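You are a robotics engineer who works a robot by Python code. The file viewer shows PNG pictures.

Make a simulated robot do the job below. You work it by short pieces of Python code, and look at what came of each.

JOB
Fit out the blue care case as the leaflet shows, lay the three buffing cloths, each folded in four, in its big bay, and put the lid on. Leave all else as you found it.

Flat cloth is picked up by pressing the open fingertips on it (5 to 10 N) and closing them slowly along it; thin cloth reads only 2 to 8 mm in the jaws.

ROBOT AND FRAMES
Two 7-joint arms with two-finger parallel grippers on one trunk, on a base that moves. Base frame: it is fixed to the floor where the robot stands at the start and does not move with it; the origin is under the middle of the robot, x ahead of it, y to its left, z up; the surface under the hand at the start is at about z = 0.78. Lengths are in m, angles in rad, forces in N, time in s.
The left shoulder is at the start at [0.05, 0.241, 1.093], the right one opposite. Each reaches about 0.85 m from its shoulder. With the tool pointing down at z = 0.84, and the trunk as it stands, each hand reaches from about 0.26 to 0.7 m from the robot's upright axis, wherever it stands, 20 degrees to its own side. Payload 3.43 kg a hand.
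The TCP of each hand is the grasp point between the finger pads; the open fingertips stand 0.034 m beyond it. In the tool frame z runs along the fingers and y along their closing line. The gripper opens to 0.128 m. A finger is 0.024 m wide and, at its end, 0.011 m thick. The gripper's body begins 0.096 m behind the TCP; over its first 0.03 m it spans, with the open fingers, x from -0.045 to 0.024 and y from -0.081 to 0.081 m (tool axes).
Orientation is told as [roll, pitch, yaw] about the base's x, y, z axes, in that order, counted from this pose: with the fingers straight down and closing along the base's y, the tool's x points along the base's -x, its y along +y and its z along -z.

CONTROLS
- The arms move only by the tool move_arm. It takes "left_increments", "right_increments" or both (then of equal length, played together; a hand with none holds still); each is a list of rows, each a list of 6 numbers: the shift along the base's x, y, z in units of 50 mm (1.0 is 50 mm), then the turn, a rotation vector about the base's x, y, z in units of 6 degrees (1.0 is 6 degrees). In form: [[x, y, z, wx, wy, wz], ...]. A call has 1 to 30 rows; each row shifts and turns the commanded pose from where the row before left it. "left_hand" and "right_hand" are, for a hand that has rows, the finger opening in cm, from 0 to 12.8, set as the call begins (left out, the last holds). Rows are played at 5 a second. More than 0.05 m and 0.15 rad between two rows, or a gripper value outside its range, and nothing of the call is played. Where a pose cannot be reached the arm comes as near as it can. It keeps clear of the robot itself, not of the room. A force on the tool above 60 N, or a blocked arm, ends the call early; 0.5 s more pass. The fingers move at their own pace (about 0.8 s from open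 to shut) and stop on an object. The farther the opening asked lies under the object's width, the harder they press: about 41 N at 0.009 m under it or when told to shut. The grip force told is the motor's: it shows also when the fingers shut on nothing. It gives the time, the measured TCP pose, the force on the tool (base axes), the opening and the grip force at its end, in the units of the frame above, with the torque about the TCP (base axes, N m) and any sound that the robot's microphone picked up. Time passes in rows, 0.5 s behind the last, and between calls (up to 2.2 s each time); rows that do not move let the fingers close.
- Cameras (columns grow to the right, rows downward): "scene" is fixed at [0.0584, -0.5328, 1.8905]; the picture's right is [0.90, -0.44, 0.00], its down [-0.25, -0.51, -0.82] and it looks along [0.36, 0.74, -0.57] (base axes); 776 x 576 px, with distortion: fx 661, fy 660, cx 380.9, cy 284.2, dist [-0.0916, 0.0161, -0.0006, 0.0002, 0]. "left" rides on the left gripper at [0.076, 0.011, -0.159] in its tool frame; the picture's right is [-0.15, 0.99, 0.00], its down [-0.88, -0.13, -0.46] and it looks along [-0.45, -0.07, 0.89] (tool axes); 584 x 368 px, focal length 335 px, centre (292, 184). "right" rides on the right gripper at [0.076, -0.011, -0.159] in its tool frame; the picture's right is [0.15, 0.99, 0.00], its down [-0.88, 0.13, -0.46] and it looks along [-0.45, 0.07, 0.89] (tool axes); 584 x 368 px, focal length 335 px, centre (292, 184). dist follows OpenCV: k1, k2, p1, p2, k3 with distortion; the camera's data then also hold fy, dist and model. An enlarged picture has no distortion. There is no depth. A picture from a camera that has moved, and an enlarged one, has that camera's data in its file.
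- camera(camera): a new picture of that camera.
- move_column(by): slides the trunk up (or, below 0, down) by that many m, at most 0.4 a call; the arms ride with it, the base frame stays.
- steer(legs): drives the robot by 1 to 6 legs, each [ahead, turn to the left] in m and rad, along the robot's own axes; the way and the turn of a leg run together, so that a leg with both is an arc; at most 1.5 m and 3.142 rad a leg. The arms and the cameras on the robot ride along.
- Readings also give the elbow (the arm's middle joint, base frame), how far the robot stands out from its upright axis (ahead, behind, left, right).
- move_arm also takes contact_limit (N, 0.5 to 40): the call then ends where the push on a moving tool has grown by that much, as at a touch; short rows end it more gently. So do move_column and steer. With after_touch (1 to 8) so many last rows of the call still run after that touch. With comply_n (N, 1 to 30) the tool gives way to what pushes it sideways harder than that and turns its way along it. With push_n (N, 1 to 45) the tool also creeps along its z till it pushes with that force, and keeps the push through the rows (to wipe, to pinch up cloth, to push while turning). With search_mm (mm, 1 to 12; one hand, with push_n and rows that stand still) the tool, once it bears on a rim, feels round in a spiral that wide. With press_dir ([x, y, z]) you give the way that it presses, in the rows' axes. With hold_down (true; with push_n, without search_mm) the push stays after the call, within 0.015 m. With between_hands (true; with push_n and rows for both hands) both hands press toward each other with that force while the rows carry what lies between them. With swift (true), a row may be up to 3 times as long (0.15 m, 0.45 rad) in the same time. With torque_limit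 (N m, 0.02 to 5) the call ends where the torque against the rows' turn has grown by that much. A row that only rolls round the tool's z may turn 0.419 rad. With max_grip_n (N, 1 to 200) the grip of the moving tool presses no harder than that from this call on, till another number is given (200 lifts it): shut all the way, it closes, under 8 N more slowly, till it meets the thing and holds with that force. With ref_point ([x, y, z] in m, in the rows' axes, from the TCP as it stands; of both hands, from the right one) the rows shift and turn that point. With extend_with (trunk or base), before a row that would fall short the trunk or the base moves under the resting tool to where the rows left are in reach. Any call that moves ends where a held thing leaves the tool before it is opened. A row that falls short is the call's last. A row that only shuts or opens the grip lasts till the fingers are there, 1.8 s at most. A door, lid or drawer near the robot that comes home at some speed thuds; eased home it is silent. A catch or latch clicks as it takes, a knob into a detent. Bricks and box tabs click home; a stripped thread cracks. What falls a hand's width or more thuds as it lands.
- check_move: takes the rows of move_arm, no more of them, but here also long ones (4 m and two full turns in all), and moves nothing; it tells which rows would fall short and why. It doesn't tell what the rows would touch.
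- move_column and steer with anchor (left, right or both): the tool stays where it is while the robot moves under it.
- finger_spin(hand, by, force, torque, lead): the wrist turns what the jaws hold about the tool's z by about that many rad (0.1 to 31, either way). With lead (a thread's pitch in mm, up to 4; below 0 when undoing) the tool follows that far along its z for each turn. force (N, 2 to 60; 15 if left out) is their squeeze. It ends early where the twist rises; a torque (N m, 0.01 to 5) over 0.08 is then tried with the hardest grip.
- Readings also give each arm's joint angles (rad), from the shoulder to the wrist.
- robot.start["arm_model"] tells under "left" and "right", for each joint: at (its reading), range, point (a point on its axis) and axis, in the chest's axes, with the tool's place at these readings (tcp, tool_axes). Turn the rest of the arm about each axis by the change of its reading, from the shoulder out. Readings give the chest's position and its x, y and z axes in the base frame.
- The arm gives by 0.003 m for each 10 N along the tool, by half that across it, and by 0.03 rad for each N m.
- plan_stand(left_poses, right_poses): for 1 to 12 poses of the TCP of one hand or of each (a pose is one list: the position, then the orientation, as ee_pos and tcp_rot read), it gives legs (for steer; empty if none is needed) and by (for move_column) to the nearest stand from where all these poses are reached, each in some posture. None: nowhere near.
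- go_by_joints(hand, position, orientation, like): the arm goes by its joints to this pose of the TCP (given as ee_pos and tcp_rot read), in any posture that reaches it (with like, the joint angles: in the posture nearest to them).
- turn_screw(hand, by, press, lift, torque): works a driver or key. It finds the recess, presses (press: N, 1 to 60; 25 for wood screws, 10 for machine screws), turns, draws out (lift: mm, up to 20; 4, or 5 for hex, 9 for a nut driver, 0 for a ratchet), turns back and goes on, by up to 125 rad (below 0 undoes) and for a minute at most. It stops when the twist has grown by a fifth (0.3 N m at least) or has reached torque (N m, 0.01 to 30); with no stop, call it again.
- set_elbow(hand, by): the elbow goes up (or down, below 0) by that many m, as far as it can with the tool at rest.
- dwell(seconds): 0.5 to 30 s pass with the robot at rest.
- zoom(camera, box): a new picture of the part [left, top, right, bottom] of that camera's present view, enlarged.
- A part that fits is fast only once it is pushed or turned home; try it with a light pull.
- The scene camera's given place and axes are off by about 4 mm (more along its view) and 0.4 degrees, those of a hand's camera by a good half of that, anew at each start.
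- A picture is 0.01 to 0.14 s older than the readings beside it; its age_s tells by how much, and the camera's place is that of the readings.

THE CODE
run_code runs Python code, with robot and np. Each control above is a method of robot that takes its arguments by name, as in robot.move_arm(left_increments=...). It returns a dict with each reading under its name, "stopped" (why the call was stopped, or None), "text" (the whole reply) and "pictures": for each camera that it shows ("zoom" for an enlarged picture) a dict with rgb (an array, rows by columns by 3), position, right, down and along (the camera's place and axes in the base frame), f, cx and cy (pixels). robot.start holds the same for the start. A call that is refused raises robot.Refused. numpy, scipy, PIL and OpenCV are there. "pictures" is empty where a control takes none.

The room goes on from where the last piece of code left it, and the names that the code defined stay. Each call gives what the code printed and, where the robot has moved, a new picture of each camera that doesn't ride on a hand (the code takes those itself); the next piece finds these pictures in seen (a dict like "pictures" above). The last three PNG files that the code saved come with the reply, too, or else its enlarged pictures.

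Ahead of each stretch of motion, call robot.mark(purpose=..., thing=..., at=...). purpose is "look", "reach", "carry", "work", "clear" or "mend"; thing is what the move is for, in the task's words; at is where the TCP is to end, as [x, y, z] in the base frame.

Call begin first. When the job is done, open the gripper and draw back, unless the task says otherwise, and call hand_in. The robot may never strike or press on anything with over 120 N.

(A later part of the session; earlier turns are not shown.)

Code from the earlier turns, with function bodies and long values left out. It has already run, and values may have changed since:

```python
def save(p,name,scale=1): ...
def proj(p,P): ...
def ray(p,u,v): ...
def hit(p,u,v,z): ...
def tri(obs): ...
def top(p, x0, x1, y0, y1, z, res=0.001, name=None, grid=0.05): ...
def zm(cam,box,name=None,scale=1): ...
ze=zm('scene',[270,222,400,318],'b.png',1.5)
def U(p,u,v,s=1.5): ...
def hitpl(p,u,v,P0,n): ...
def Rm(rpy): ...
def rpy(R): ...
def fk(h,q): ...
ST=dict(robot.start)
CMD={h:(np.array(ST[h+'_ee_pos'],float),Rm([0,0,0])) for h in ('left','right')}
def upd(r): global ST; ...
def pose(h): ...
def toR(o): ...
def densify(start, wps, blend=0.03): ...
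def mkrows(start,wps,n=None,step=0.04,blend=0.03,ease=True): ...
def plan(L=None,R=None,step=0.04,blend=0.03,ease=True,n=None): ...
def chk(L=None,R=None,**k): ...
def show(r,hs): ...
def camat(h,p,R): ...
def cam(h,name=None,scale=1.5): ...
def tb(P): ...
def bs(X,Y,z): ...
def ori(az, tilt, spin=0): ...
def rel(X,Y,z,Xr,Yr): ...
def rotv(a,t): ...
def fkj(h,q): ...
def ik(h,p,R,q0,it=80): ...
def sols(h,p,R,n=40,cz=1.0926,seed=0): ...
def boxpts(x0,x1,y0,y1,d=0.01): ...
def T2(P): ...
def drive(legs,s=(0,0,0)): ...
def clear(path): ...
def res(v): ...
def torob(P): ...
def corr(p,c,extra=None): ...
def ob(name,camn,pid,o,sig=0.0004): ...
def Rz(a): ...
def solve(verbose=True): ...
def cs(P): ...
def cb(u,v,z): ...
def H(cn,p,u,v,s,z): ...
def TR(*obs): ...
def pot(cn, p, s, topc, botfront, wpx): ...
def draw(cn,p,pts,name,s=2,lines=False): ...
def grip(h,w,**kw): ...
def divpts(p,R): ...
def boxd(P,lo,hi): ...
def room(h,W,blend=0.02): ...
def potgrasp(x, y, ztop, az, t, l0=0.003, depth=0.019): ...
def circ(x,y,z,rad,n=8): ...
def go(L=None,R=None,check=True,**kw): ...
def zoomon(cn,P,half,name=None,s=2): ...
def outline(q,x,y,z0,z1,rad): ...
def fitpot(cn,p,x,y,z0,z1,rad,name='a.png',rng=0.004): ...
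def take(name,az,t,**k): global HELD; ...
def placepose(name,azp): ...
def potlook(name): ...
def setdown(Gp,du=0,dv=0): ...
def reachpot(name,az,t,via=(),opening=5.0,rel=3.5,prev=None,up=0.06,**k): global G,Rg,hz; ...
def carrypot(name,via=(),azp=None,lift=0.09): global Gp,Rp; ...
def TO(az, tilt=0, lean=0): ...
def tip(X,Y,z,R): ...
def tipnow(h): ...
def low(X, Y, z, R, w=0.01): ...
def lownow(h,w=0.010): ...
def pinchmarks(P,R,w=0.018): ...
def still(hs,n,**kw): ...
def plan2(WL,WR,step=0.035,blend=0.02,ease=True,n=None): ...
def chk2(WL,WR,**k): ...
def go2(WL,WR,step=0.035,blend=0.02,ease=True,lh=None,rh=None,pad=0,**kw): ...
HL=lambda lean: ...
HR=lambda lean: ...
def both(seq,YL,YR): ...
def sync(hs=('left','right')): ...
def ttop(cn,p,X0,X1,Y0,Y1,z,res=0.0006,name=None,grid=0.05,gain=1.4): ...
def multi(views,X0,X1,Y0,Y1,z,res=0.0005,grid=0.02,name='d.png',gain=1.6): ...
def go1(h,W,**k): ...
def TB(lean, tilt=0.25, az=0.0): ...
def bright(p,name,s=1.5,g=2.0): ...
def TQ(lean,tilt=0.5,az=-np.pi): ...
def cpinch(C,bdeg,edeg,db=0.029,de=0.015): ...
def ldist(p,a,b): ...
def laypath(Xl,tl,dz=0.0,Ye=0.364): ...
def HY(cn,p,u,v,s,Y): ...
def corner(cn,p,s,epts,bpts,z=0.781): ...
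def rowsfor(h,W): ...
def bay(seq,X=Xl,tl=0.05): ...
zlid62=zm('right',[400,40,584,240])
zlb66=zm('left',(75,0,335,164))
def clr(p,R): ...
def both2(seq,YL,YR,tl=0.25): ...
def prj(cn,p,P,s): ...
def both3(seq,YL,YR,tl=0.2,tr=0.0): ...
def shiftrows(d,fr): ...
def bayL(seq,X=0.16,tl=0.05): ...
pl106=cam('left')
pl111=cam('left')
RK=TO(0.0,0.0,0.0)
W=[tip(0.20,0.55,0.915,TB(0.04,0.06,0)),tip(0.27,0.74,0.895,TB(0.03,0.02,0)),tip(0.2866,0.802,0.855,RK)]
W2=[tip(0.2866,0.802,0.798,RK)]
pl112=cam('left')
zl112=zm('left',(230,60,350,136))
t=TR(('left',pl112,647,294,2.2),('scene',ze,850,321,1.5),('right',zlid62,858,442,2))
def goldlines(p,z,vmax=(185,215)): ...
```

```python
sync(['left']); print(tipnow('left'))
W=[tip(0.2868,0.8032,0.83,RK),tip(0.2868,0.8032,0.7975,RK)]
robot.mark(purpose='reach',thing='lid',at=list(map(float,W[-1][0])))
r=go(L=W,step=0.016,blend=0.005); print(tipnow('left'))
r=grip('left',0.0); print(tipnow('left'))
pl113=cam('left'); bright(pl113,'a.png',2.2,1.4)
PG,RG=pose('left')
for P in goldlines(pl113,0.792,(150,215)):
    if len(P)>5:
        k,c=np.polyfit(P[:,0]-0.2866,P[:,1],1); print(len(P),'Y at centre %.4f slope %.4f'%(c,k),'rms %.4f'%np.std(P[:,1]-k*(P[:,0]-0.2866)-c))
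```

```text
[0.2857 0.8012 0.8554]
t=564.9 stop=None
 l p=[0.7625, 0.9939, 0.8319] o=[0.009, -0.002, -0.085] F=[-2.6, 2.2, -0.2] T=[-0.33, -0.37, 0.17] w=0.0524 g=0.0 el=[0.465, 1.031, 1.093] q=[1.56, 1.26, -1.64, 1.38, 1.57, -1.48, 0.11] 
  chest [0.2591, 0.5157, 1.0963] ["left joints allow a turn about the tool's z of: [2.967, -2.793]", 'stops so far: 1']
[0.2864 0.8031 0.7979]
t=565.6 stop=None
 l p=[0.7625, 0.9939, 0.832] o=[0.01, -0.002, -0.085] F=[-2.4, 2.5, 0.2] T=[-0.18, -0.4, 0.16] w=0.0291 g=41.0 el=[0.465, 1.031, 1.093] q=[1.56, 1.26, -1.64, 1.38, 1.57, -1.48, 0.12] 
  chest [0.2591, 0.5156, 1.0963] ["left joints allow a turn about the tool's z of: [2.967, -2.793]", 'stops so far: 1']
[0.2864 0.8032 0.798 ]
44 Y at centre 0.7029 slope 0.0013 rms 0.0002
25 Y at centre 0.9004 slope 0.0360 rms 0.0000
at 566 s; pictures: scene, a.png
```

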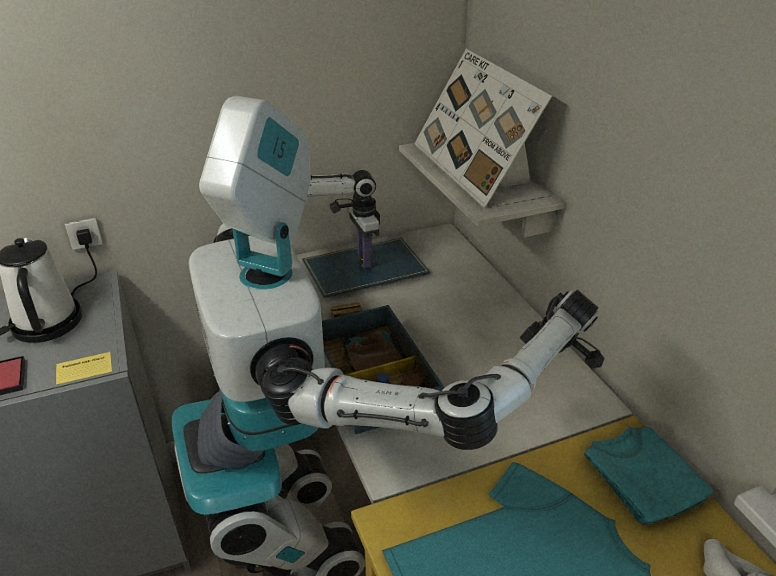

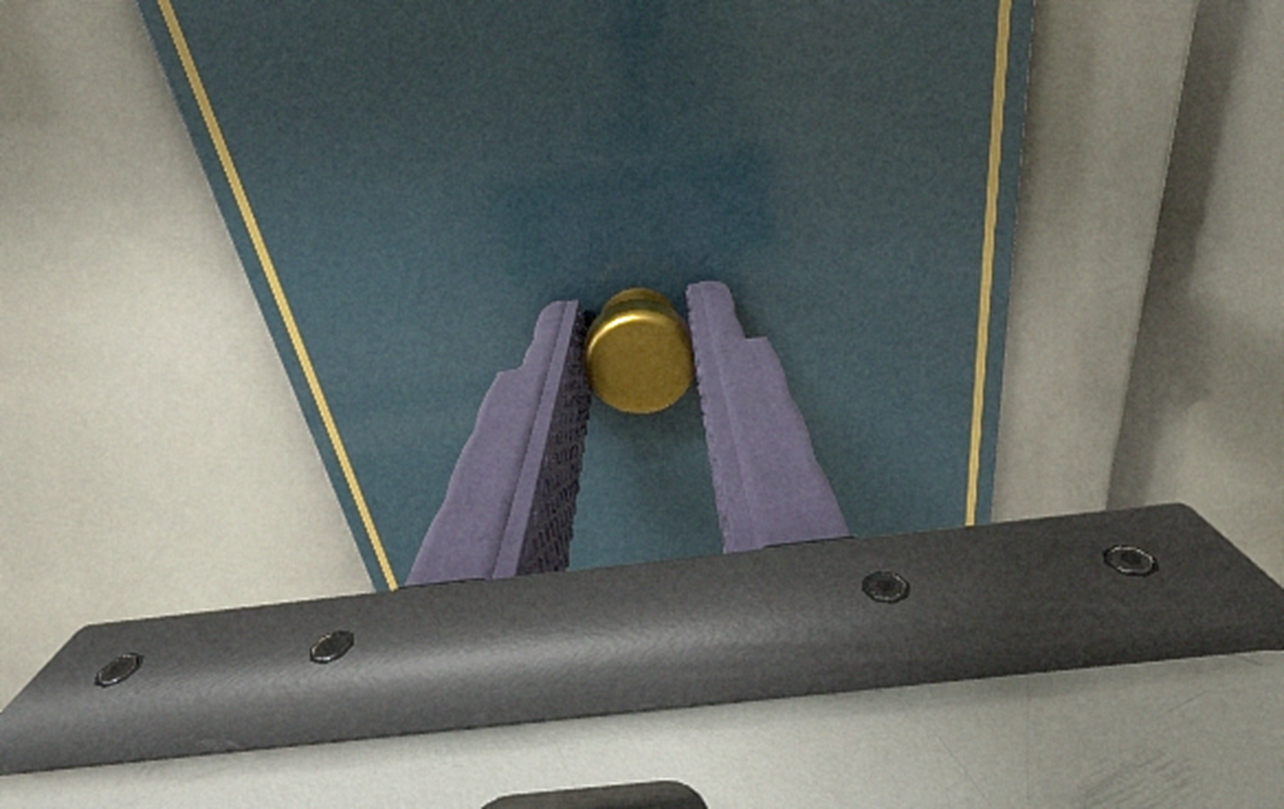

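```python
def goldlines(p,z,win=((60,190,250),(430,470,230))):
    im=p['rgb'].astype(float); g=np.clip(im[...,0]-im[...,2]-15,0,None); out=[]
    for (u0,u1,vm) in win:
        P=[]
        for v in range(3,vm,2):
            row=g[v,u0:u1]; k=int(row.argmax())
            if row[k]<35 or k<5 or k>len(row)-6: continue
            w=row[k-5:k+6]; u=u0+(w*np.arange(k-5,k+6)).sum()/w.sum()
            P.append((u,v))
        out.append(np.array(P))
    return out
def lidtool(p,Pt,Rt,zt):
    # gold lines in the tool frame, on the plane zt below the TCP
    res_=[]
    for P in goldlines(p,0):
        Q=[]
        for u,v in P:
            a=Rt.T@(H('left',p,u,v,1,0.70)-Pt); b=Rt.T@(H('left',p,u,v,1,0.75)-Pt); Q.append(a+(zt-a[2])/(b[2]-a[2])*(b-a))
        Q=np.array(Q); k,c=np.polyfit(Q[:,0],Q[:,1],1); res_.append((round(c,4),round(k,4),len(Q)))
    return res_
print('on table',lidtool(pl113,PG,RG,0.040))
sync(['left'])
RP=TO(-np.pi/2-0.0066,0,0)
W=[tip(0.2868,0.80,0.83,RK),tip(0.275,0.74,0.895,TO(-0.1,0,0)),tip(0.235,0.57,0.91,TO(-0.8,0,0)),tip(0.17,0.40,0.905,TO(-1.48,0,0)),tip(0.1397,0.3478,0.888,RP)]
print(chk(L=W),room('left',W))
robot.mark(purpose='carry',thing='lid',at=list(map(float,tip(0.1397,0.3478,0.863,RP)[0])))
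r=go(L=W,step=0.026)
pl114=cam('left'); bright(pl114,'a.png',2,1.4)
print('held',lidtool(pl114,*pose('left'),0.040),tipnow('left'))
zs114=zm('scene',(310,285,460,420)); bright(zs114,'b.png',1.6,1.8)
zr114=zm('right',(225,120,445,260)); bright(zr114,'c.png',2.2,1.6)
```

```text
on table [(np.float64(-0.1007), np.float64(-0.0055), 116), (np.float64(0.0985), np.float64(-0.0041), 86)]
every row is in reach {'wallL': 0.035}
t=571.3 stop=None
 l p=[0.5765, 0.5536, 0.9222] o=[0.004, -0.007, -1.662] F=[-0.1, 0.8, -4.1] T=[0.06, 0.03, 0.14] w=0.0291 g=41.3 el=[0.618, 0.853, 1.148] q=[1.75, 0.47, -1.52, 2.16, 1.78, -1.58, 0.12] 
  chest [0.2592, 0.5157, 1.0959] ["left joints allow a turn about the tool's z of: [3.142, -2.967]", 'stops so far: 1']
held [(np.float64(-0.1001), np.float64(-0.0077), 42), (np.float64(0.099), np.float64(-0.0055), 70)] [0.1394 0.3478 0.8882]
at 571 s; pictures: scene, a.png, b.png, c.png
```

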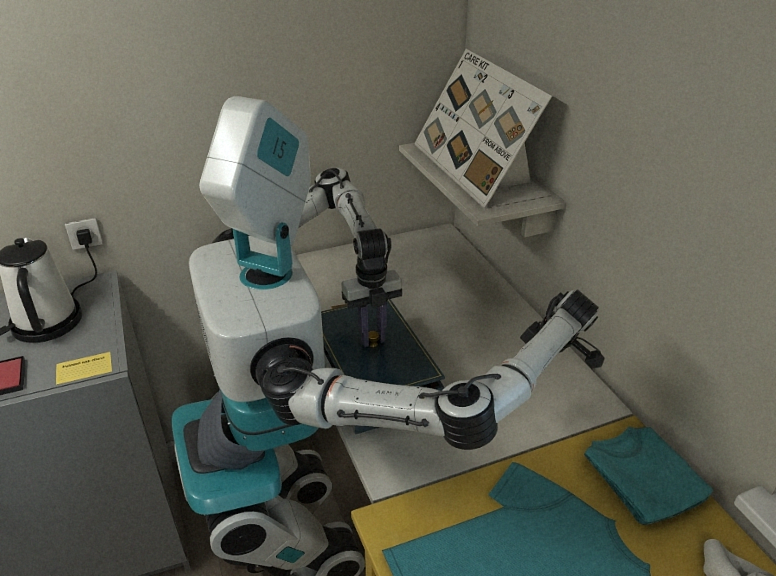

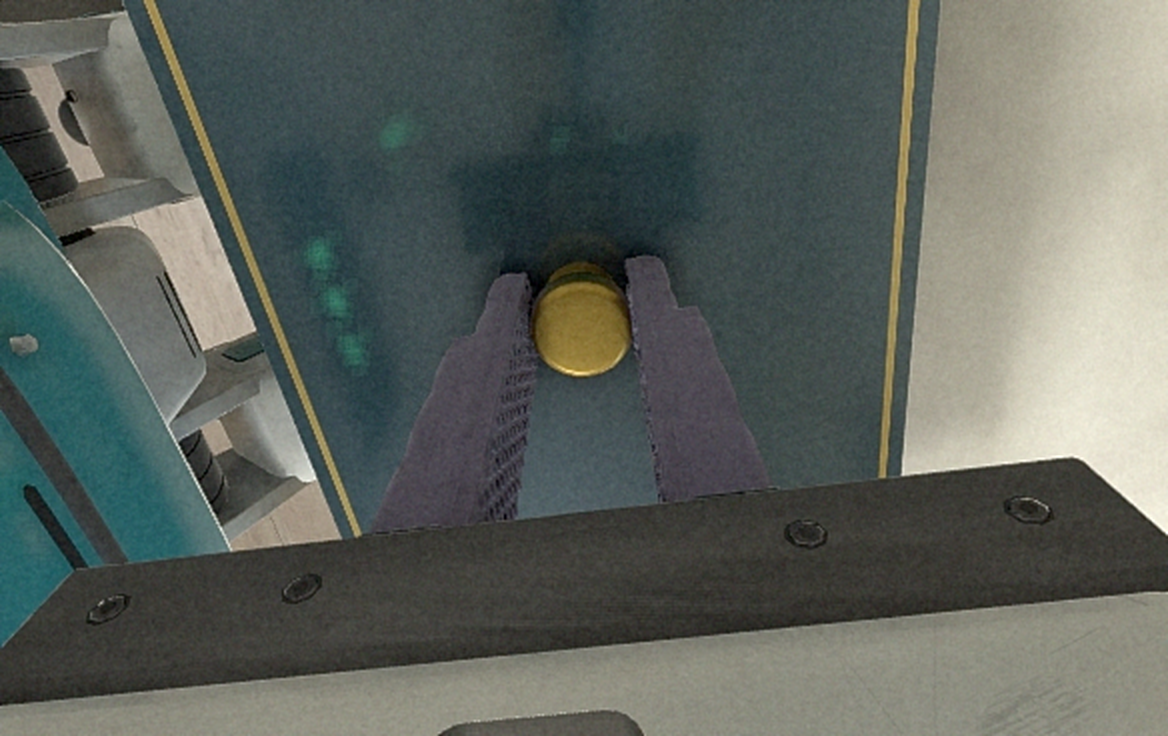

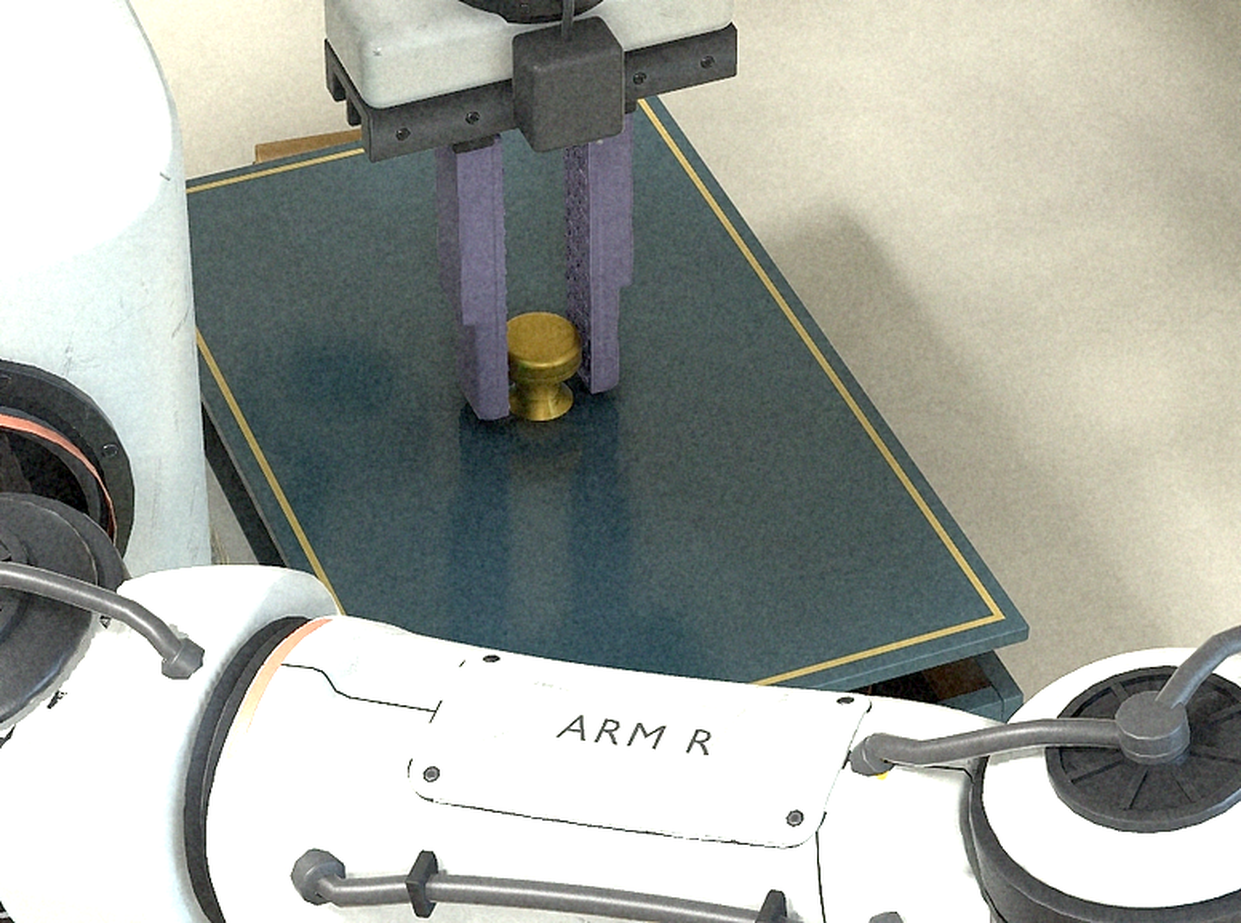

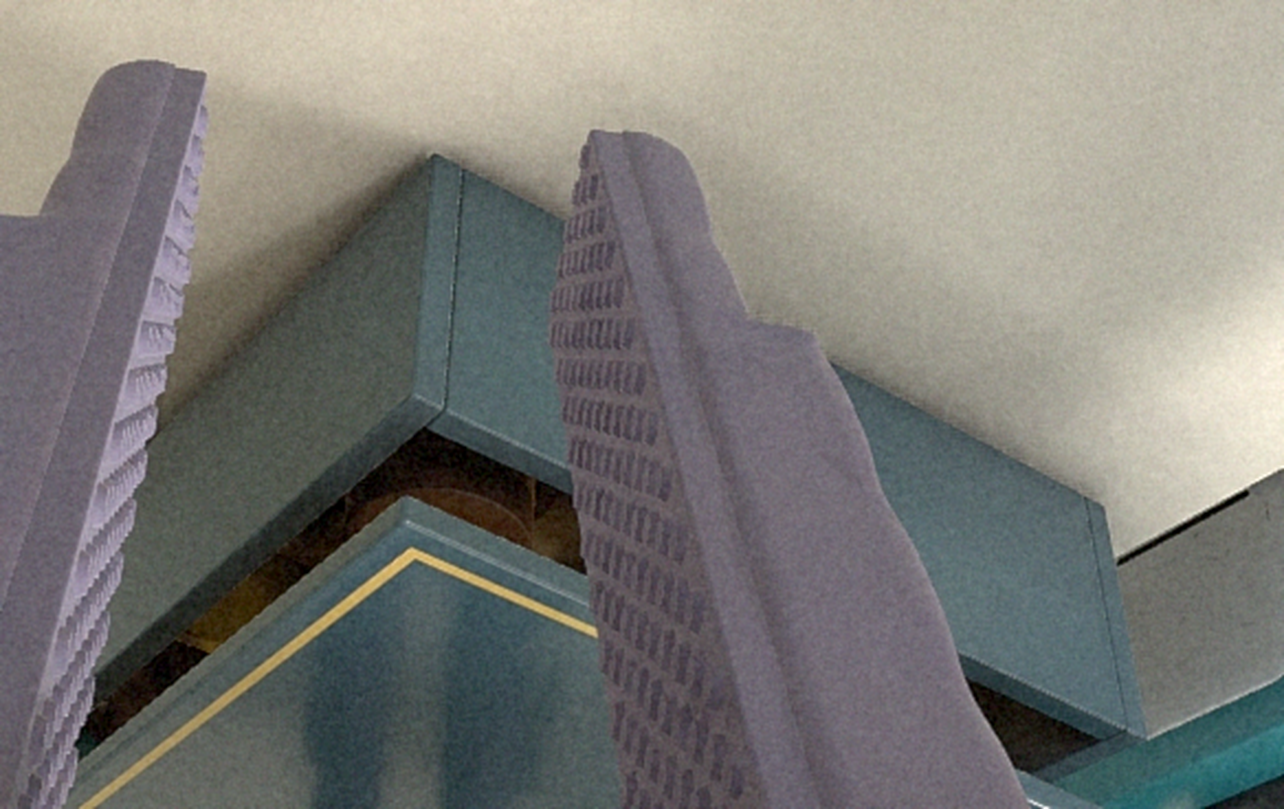

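```python
print(tipnow('left'), pose('left'))
print(RP)
p=zm('right',(225,120,445,260)); bright(p,'a.png',1,1.0)
p=zm('scene',(310,285,460,420)); bright(p,'b.png',1,1.0)
```

```text
[0.1394 0.3478 0.8882] (array([0.5765, 0.5536, 0.9222]), array([[ 0.0911,  0.9958,  0.0033],
       [ 0.9958, -0.091 , -0.0073],
       [-0.007 ,  0.004 , -1.    ]]))
[[ 0.0935  0.9956  0.    ]
 [ 0.9956 -0.0935  0.    ]
 [ 0.      0.     -1.    ]]
at 571 s; pictures: a.png, b.png
```

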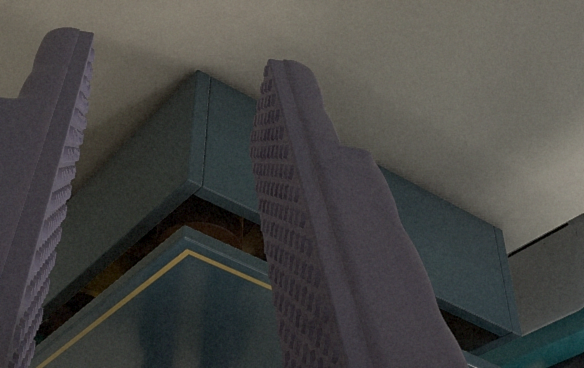

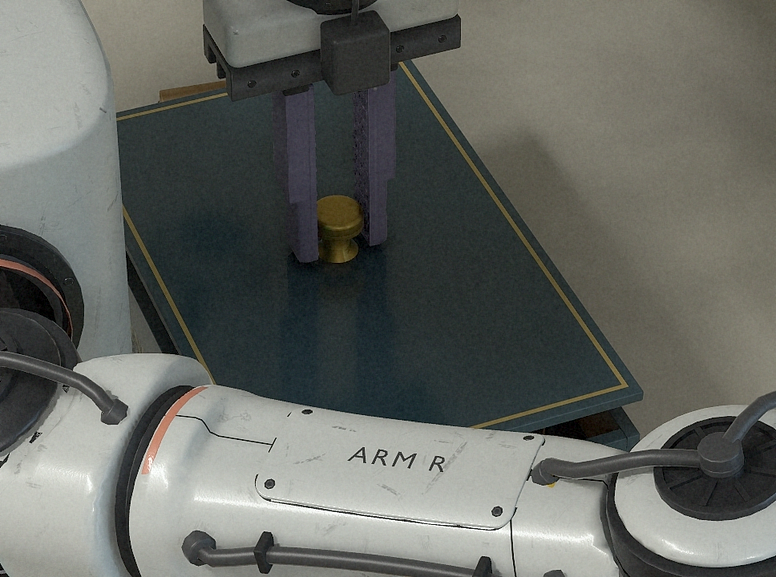

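```python
W=[tip(0.1397,0.3478,0.860,RP)]
robot.mark(purpose="carry",thing="lid",at=[float(x) for x in W[-1][0]])
r=go(L=W,step=0.004,contact_limit=7)
print(r['text'])
sync(['left'])
print(tipnow('left'))
p=zm('right',(225,120,445,260)); bright(p,'a.png',1,1.3)
p=zm('scene',(310,285,460,420)); bright(p,'b.png',1,1.3)
p=cam('left'); bright(p,'c.png',1,1.2)
```

```text
t=573.6 stop=stopped in row 9 (left hand): the force on the tool changed by as much as was asked; the commanded pose now lies on the row's line, as far along as the tool got
 l p=[0.5772, 0.5525, 0.9011] o=[0.009, -0.002, -1.665] F=[-1.1, 1.0, -2.5] T=[-0.2, -0.17, 0.28] w=0.0291 g=41.1 el=[0.62, 0.85, 1.137] q=[1.71, 0.47, -1.56, 2.17, 1.71, -1.56, 0.12] 
  chest [0.2591, 0.5156, 1.0958] ["left joints allow a turn about the tool's z of: [3.142, -3.665]", 'stops so far: 1', "stopped in row 9 (left hand): the force on the tool changed by as much as was asked; the commanded pose now lies on the row's line, as far along as the tool got"]
clock: 573.6
left_ee_pos: [0.5772, 0.5525, 0.9011]
left_tcp_rot: [0.009, -0.002, -1.665]
left_wrist_force: [-1.1, 1.0, -2.5]
left_ft_torque: [-0.2, -0.17, 0.28]
left_width: 0.0291
left_gripper_force: 41.1
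left_joint angles: [1.712, 0.468, -1.557, 2.173, 1.709, -1.562, 0.124]
left_elbow: [0.62, 0.85, 1.137]
right_ee_pos: [0.7443, 0.227, 0.9783]
right_tcp_rot: [-0.014, -0.421, 1.929]
right_wrist_force: [1.4, 0.0, -0.5]
right_ft_torque: [0.04, 0.27, 0.13]
right_width: 0.0392
right_gripper_force: 0.1
right_joint angles: [1.848, 0.812, -1.71, 1.279, -0.984, 1.653, 1.641]
right_elbow: [0.492, 0.043, 1.156]
left joints allow a turn about the tool's z of: [3.142, -3.665]
trunk travel left (down, up): [-0.267, 0.134]
robot x, y, heading: [0.257, 0.5169, -0.075]
stands out: [0.6, 0.28, 0.42, 0.52]
chest position: [0.2591, 0.5156, 1.0958]
chest axes: [[0.9968, -0.0804, 0.0], [0.0804, 0.9968, 0.0], [0.0, 0.0, 1.0]]
stops so far: 1
stopped in row 9 (left hand): the force on the tool changed by as much as was asked; the commanded pose now lies on the row's line, as far along as the tool got
[0.1404 0.3469 0.8671]
at 574 s; pictures: scene, a.png, b.png, c.png
```

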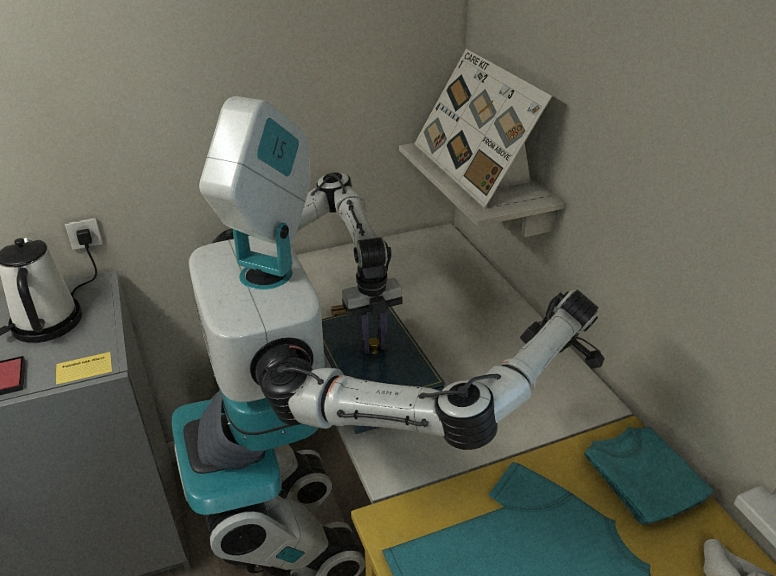

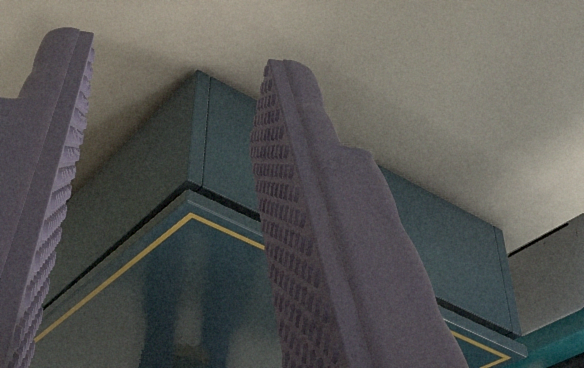

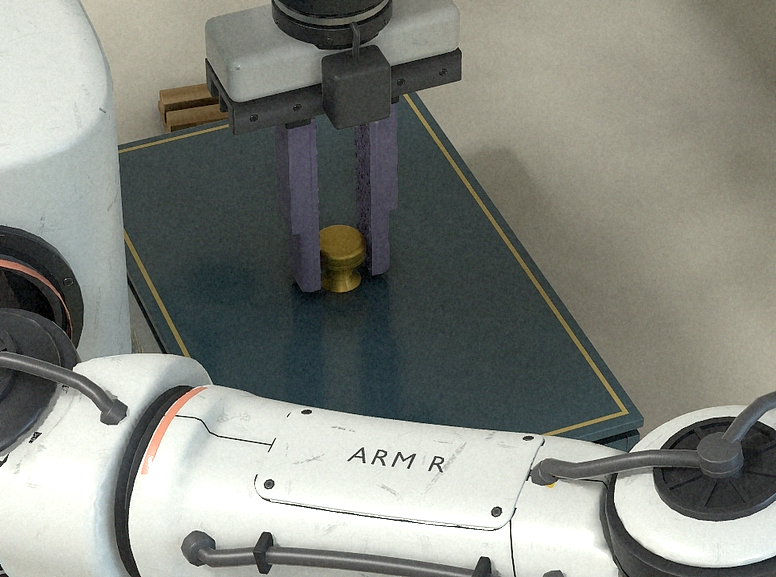

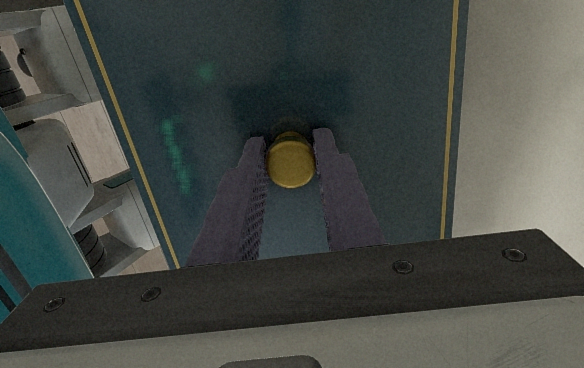

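```python
pa=zm('right',(265,170,345,220)); bright(pa,'a.png',1.5,2.0)
pb=zm('right',(380,220,450,264)); bright(pb,'b.png',1.5,2.0)
pc=zm('scene',(415,350,455,380)); bright(pc,'c.png',1,1.8)
```

```text
at 574 s; pictures: a.png, b.png, c.png
```

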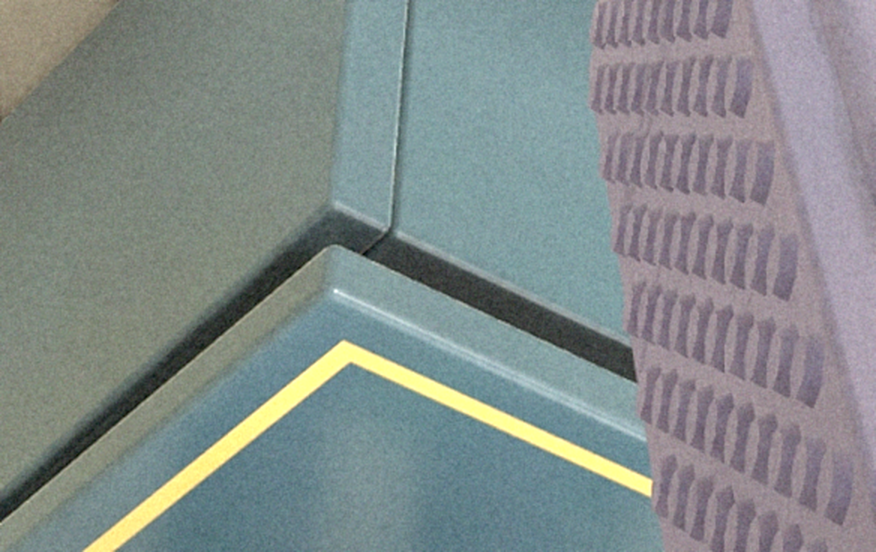

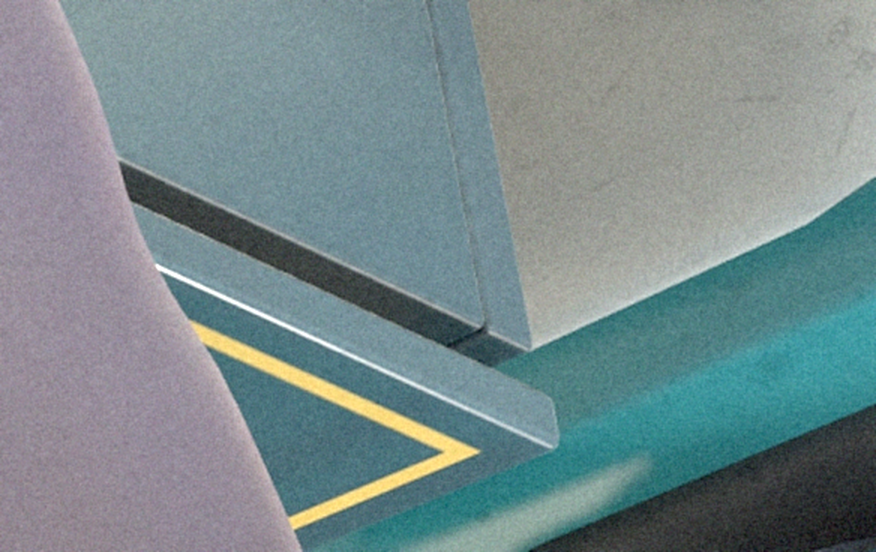

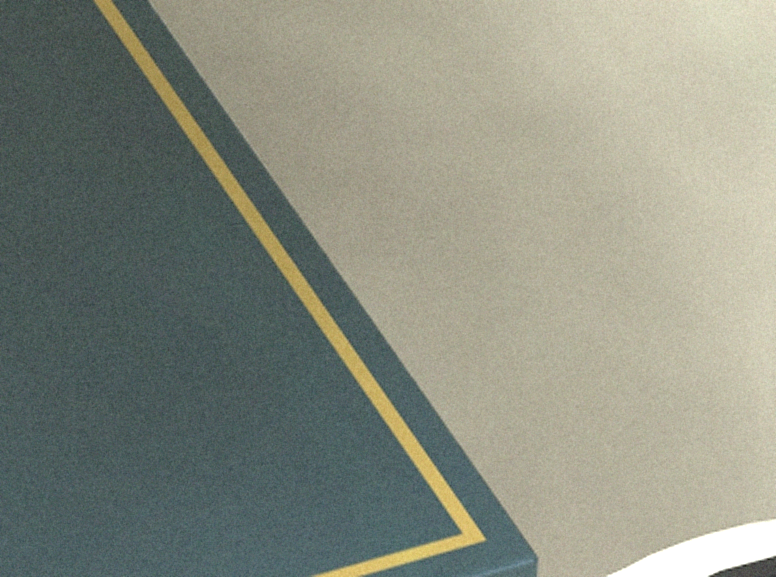

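```python
pd=zm('scene',(430,368,458,389)); bright(pd,'c.png',1,2.0)
c1=tb(H('right',pa,333,206,1.5,0.85)); c2=tb(H('right',pb,531,351,1.5,0.85))
print('case',c1,c2)
for z in (0.852,0.854,0.855,0.856,0.858):
    a=tb(H('right',pa,333,246,1.5,z)); b=tb(H('right',pb,551,398,1.5,z))
    print(z,(a-c1)[:2]*1000,(b-c2)[:2]*1000)
pe=zm('scene',(345,405,395,442)); bright(pe,'b.png',1,2.2)
pf=zm('scene',(318,335,358,365)); bright(pf,'a.png',1,2.2)
```

```text
case [0.2467 0.1806 0.85  ] [0.0323 0.18   0.85  ]
0.852 [-2.5044  3.5101] [-6.9427  3.5017]
0.854 [-1.1899  1.2913] [-3.7978  1.2877]
0.855 [-0.5326  0.1819] [-2.2254  0.1807]
0.856 [ 0.1246 -0.9274] [-0.6529 -0.9264]
0.858 [ 1.4391 -3.1462] [ 2.4919 -3.1404]
at 574 s; pictures: c.png, b.png, a.png
```

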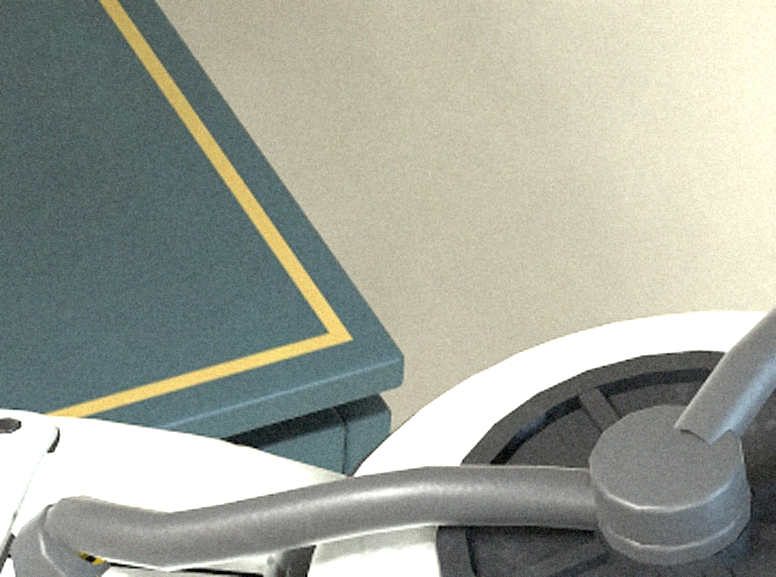

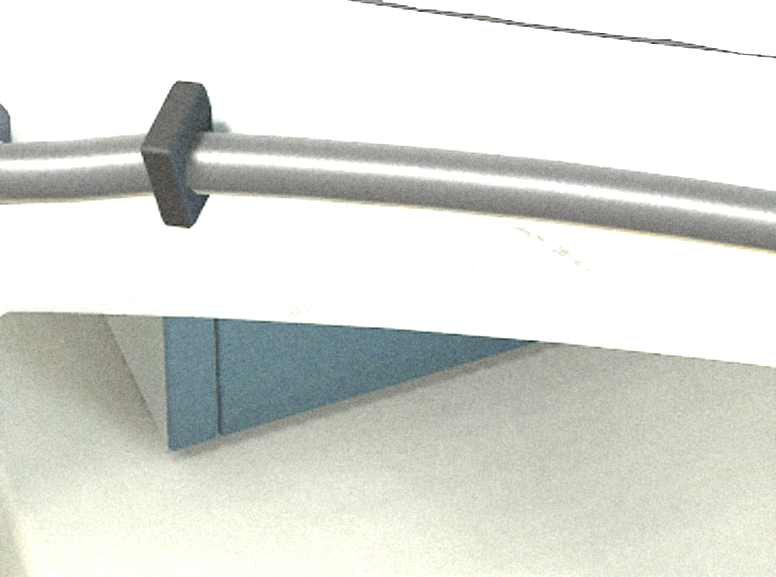

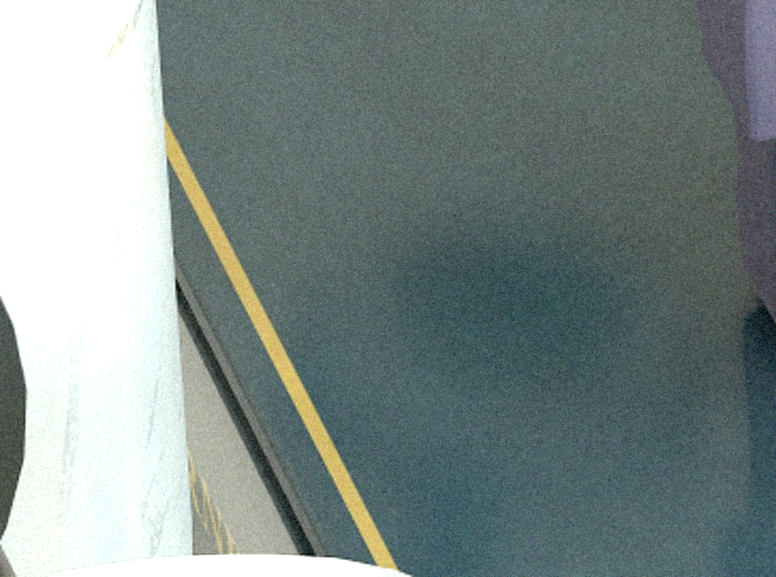

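```python
c3=tb(H('scene',pd,390,410,1,0.85)); print(c3)
for z in (0.852,0.854,0.855,0.856,0.857,0.858):
    a=tb(H('right',pa,333,246,1.5,z)); b=tb(H('right',pb,551,398,1.5,z)); s=tb(H('scene',pd,402.5,384,1,z))
    print(z,(a-c1)[:2]*1000,(b-c2)[:2]*1000,(s-c3)[:2]*1000)
pg=zm('right',(225,215,285,253)); bright(pg,'a.png',1.5,2.0)
ph=zm('right',(150,200,330,314)); bright(ph,'b.png',1.5,2.0)
pi_=cam('right'); bright(pi_,'c.png',1.5,1.5)
```

```text
[0.2474 0.1808 0.85  ]
0.852 [-2.5044  3.5101] [-6.9427  3.5017] [3.2583 2.5679]
0.854 [-1.1899  1.2913] [-3.7978  1.2877] [2.2327 0.714 ]
0.855 [-0.5326  0.1819] [-2.2254  0.1807] [ 1.72   -0.2129]
0.856 [ 0.1246 -0.9274] [-0.6529 -0.9264] [ 1.2072 -1.1398]
0.857 [ 0.7819 -2.0368] [ 0.9195 -2.0334] [ 0.6944 -2.0667]
0.858 [ 1.4391 -3.1462] [ 2.4919 -3.1404] [ 0.1817 -2.9936]
at 574 s; pictures: a.png, b.png, c.png
```

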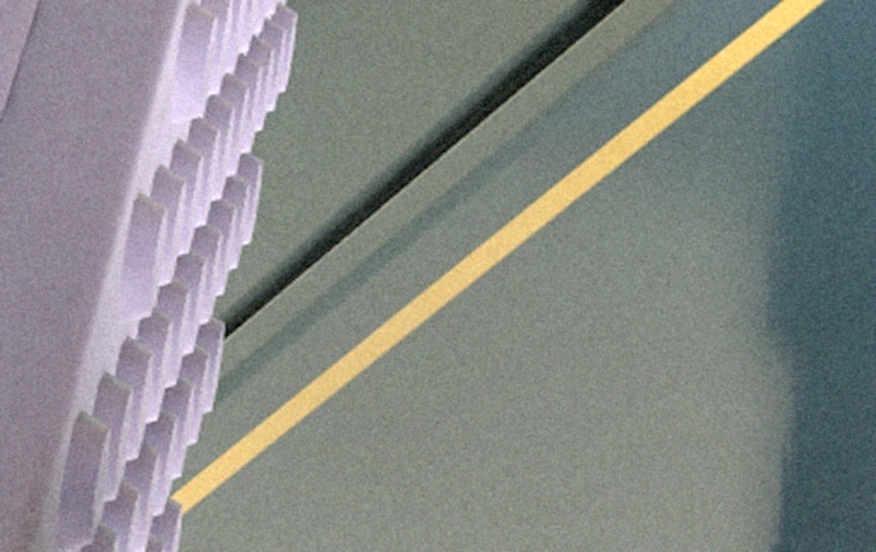

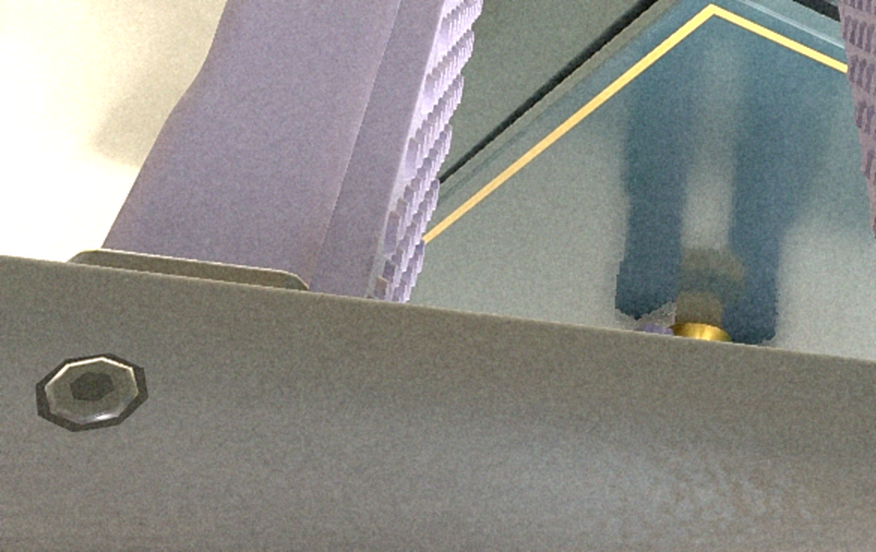

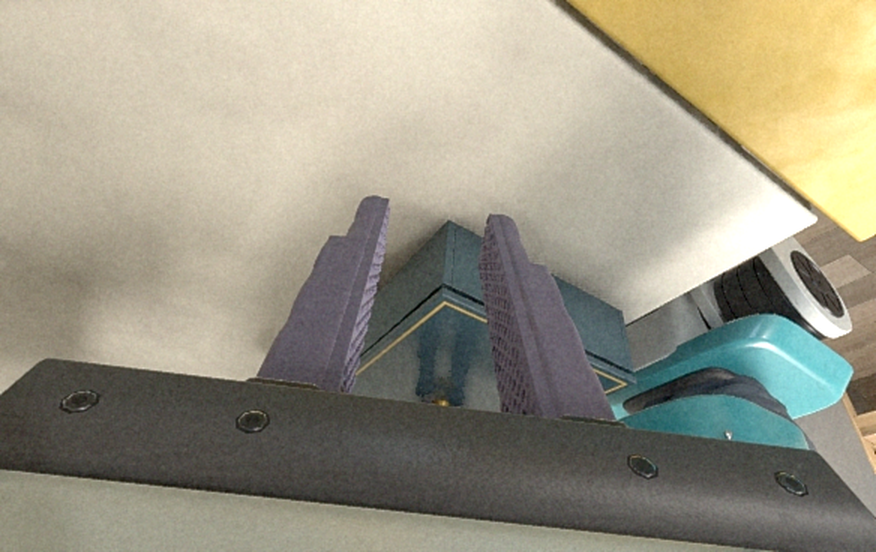

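```python
print(CMD['left'][0], pose('left')[0])
d=bs(-0.0007,0.0019,0)-bs(0,0,0)
rows=[[d[0]/0.05,d[1]/0.05,0.0006/0.05,0,0,0],[0,0,0,0,0,0]]+[[0,0,-0.002/0.05,0,0,0]]*5
robot.mark(purpose="carry",thing="lid",at=[float(x) for x in tip(0.1397,0.3488,0.861,RP)[0]])
r=robot.move_arm(left_increments=rows,contact_limit=8); upd(r); show(r,['left'])
print(r['text'][-400:])
sync(['left']); print(tipnow('left'))
pa=zm('right',(265,170,345,220)); bright(pa,'a.png',1.5,2.0)
pb=zm('right',(380,220,450,264)); bright(pb,'b.png',1.5,2.0)
pd=zm('scene',(430,368,458,389)); bright(pd,'c.png',1,2.0)
```

```text
[0.5772 0.5525 0.9011] [0.5772 0.5525 0.9011]
t=575.5 stop=stopped in row 7 (left hand): the force on the tool changed by as much as was asked; the commanded pose now lies on the row's line, as far along as the tool got
 l p=[0.5768, 0.5549, 0.898] o=[0.009, 0.0, -1.667] F=[-0.5, 0.6, -2.3] T=[-0.03, -0.22, 0.22] w=0.0291 g=40.6 el=[0.62, 0.853, 1.134] q=[1.7, 0.48, -1.56, 2.18, 1.7, -1.56, 0.12] 
  chest [0.2592, 0.5156, 1.0958] ["left joints allow a turn about the tool's z of: [3.142, -3.665]", 'stops so far: 1', "stopped in row 7 (left hand): the force on the tool changed by as much as was asked; the commanded pose now lies on the row's line, as far along as the tool got"]
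: [-0.267, 0.134]
robot x, y, heading: [0.257, 0.5169, -0.075]
stands out: [0.6, 0.28, 0.42, 0.52]
chest position: [0.2592, 0.5156, 1.0958]
chest axes: [[0.9968, -0.0804, -0.0001], [0.0804, 0.9968, 0.0], [0.0001, 0.0, 1.0]]
stops so far: 1
stopped in row 7 (left hand): the force on the tool changed by as much as was asked; the commanded pose now lies on the row's line, as far along as the tool got
[0.1398 0.3493 0.864 ]
at 575 s; pictures: scene, a.png, b.png, c.png
```

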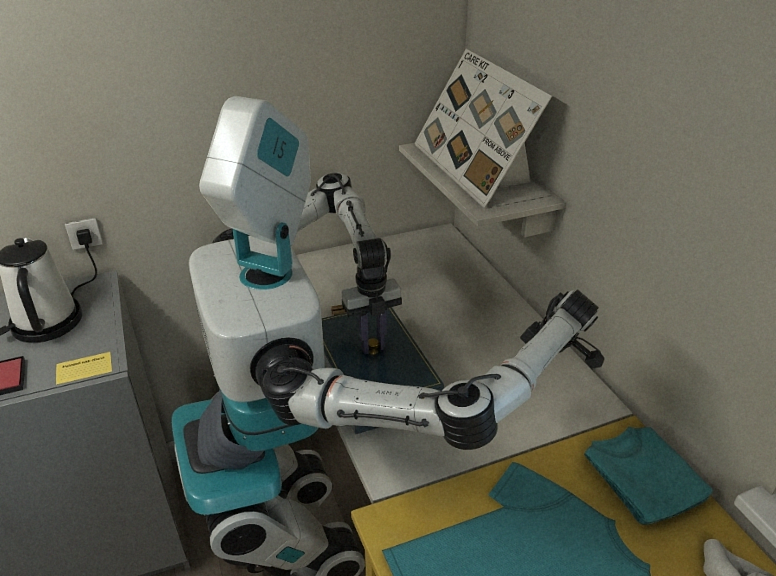

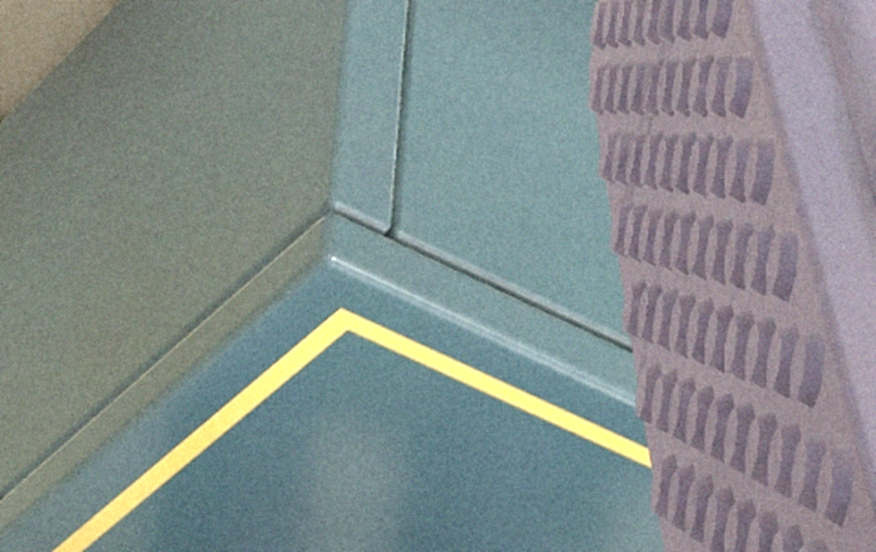

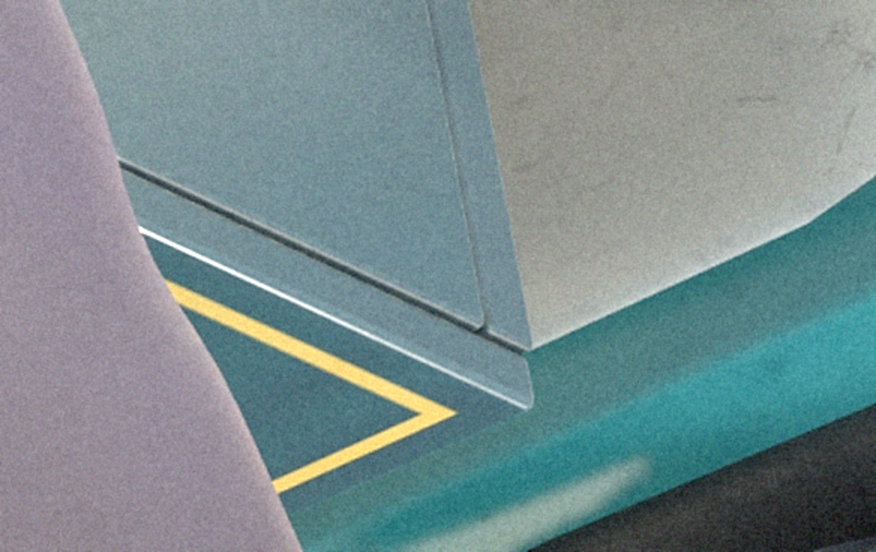

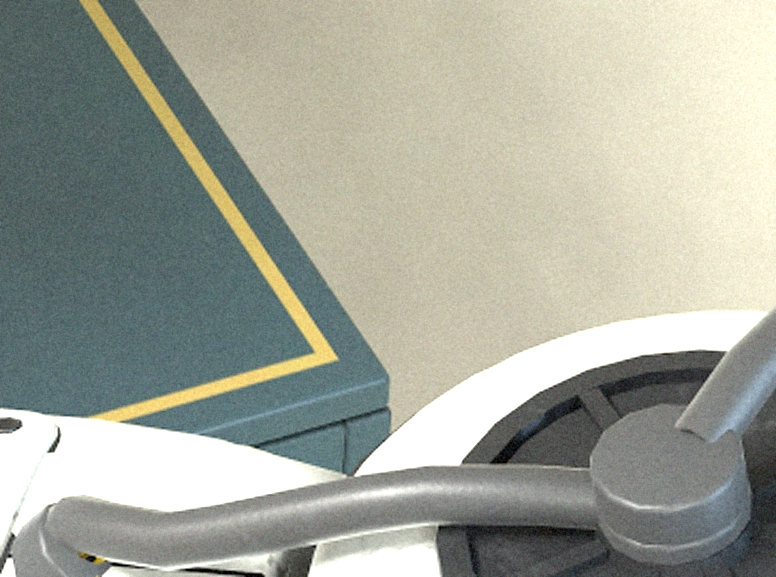

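```python
robot.mark(purpose="work",thing="lid",at=[float(x) for x in tip(0.1398,0.3491,0.862,RP)[0]])
r=still(['left'],6,push_n=16,press_dir=[0,0,-1])
print(r['text'])
print(tipnow('left'))
pa=zm('right',(265,170,345,220)); bright(pa,'a.png',1.5,2.0)
pb=zm('scene',(310,285,460,420)); bright(pb,'b.png',1,1.6)
pf=zm('scene',(318,335,358,365)); bright(pf,'c.png',1,2.2)
```

```text
t=576.8 stop=None
 l p=[0.5768, 0.5549, 0.8979] o=[0.009, -0.002, -1.667] F=[0.8, 1.4, 9.9] T=[0.02, -0.07, 0.2] w=0.0291 g=41.1 el=[0.62, 0.853, 1.134] q=[1.7, 0.48, -1.56, 2.18, 1.7, -1.56, 0.12] 
  chest [0.2588, 0.5156, 1.0959] ["left joints allow a turn about the tool's z of: [3.142, -3.665]", 'stops so far: 1']
{'left': array([0.1398, 0.3494, 0.8639])}
clock: 576.8
left_ee_pos: [0.5768, 0.5549, 0.8979]
left_tcp_rot: [0.009, -0.002, -1.667]
left_wrist_force: [0.8, 1.4, 9.9]
left_mean force: [0.68, 1.31, 9.81]
left_ft_torque: [0.02, -0.07, 0.2]
left_width: 0.0291
left_gripper_force: 41.1
left_joint angles: [1.703, 0.475, -1.56, 2.18, 1.7, -1.56, 0.12]
left_elbow: [0.62, 0.853, 1.134]
right_ee_pos: [0.7441, 0.227, 0.9783]
right_tcp_rot: [-0.014, -0.421, 1.929]
right_wrist_force: [0.9, 0.2, -1.2]
right_mean force: [0.91, 0.31, -1.09]
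right_ft_torque: [-0.01, 0.19, 0.11]
right_width: 0.0392
right_gripper_force: 0.0
right_joint angles: [1.848, 0.812, -1.71, 1.279, -0.986, 1.653, 1.641]
right_elbow: [0.492, 0.043, 1.156]
left joints allow a turn about the tool's z of: [3.142, -3.665]
trunk travel left (down, up): [-0.267, 0.134]
robot x, y, heading: [0.257, 0.5169, -0.075]
stands out: [0.6, 0.28, 0.42, 0.52]
chest position: [0.2588, 0.5156, 1.0959]
chest axes: [[0.9968, -0.0804, 0.0004], [0.0804, 0.9968, 0.0], [-0.0004, 0.0, 1.0]]
stops so far: 1
[0.1398 0.3493 0.8639]
at 577 s; pictures: scene, a.png, b.png, c.png
```

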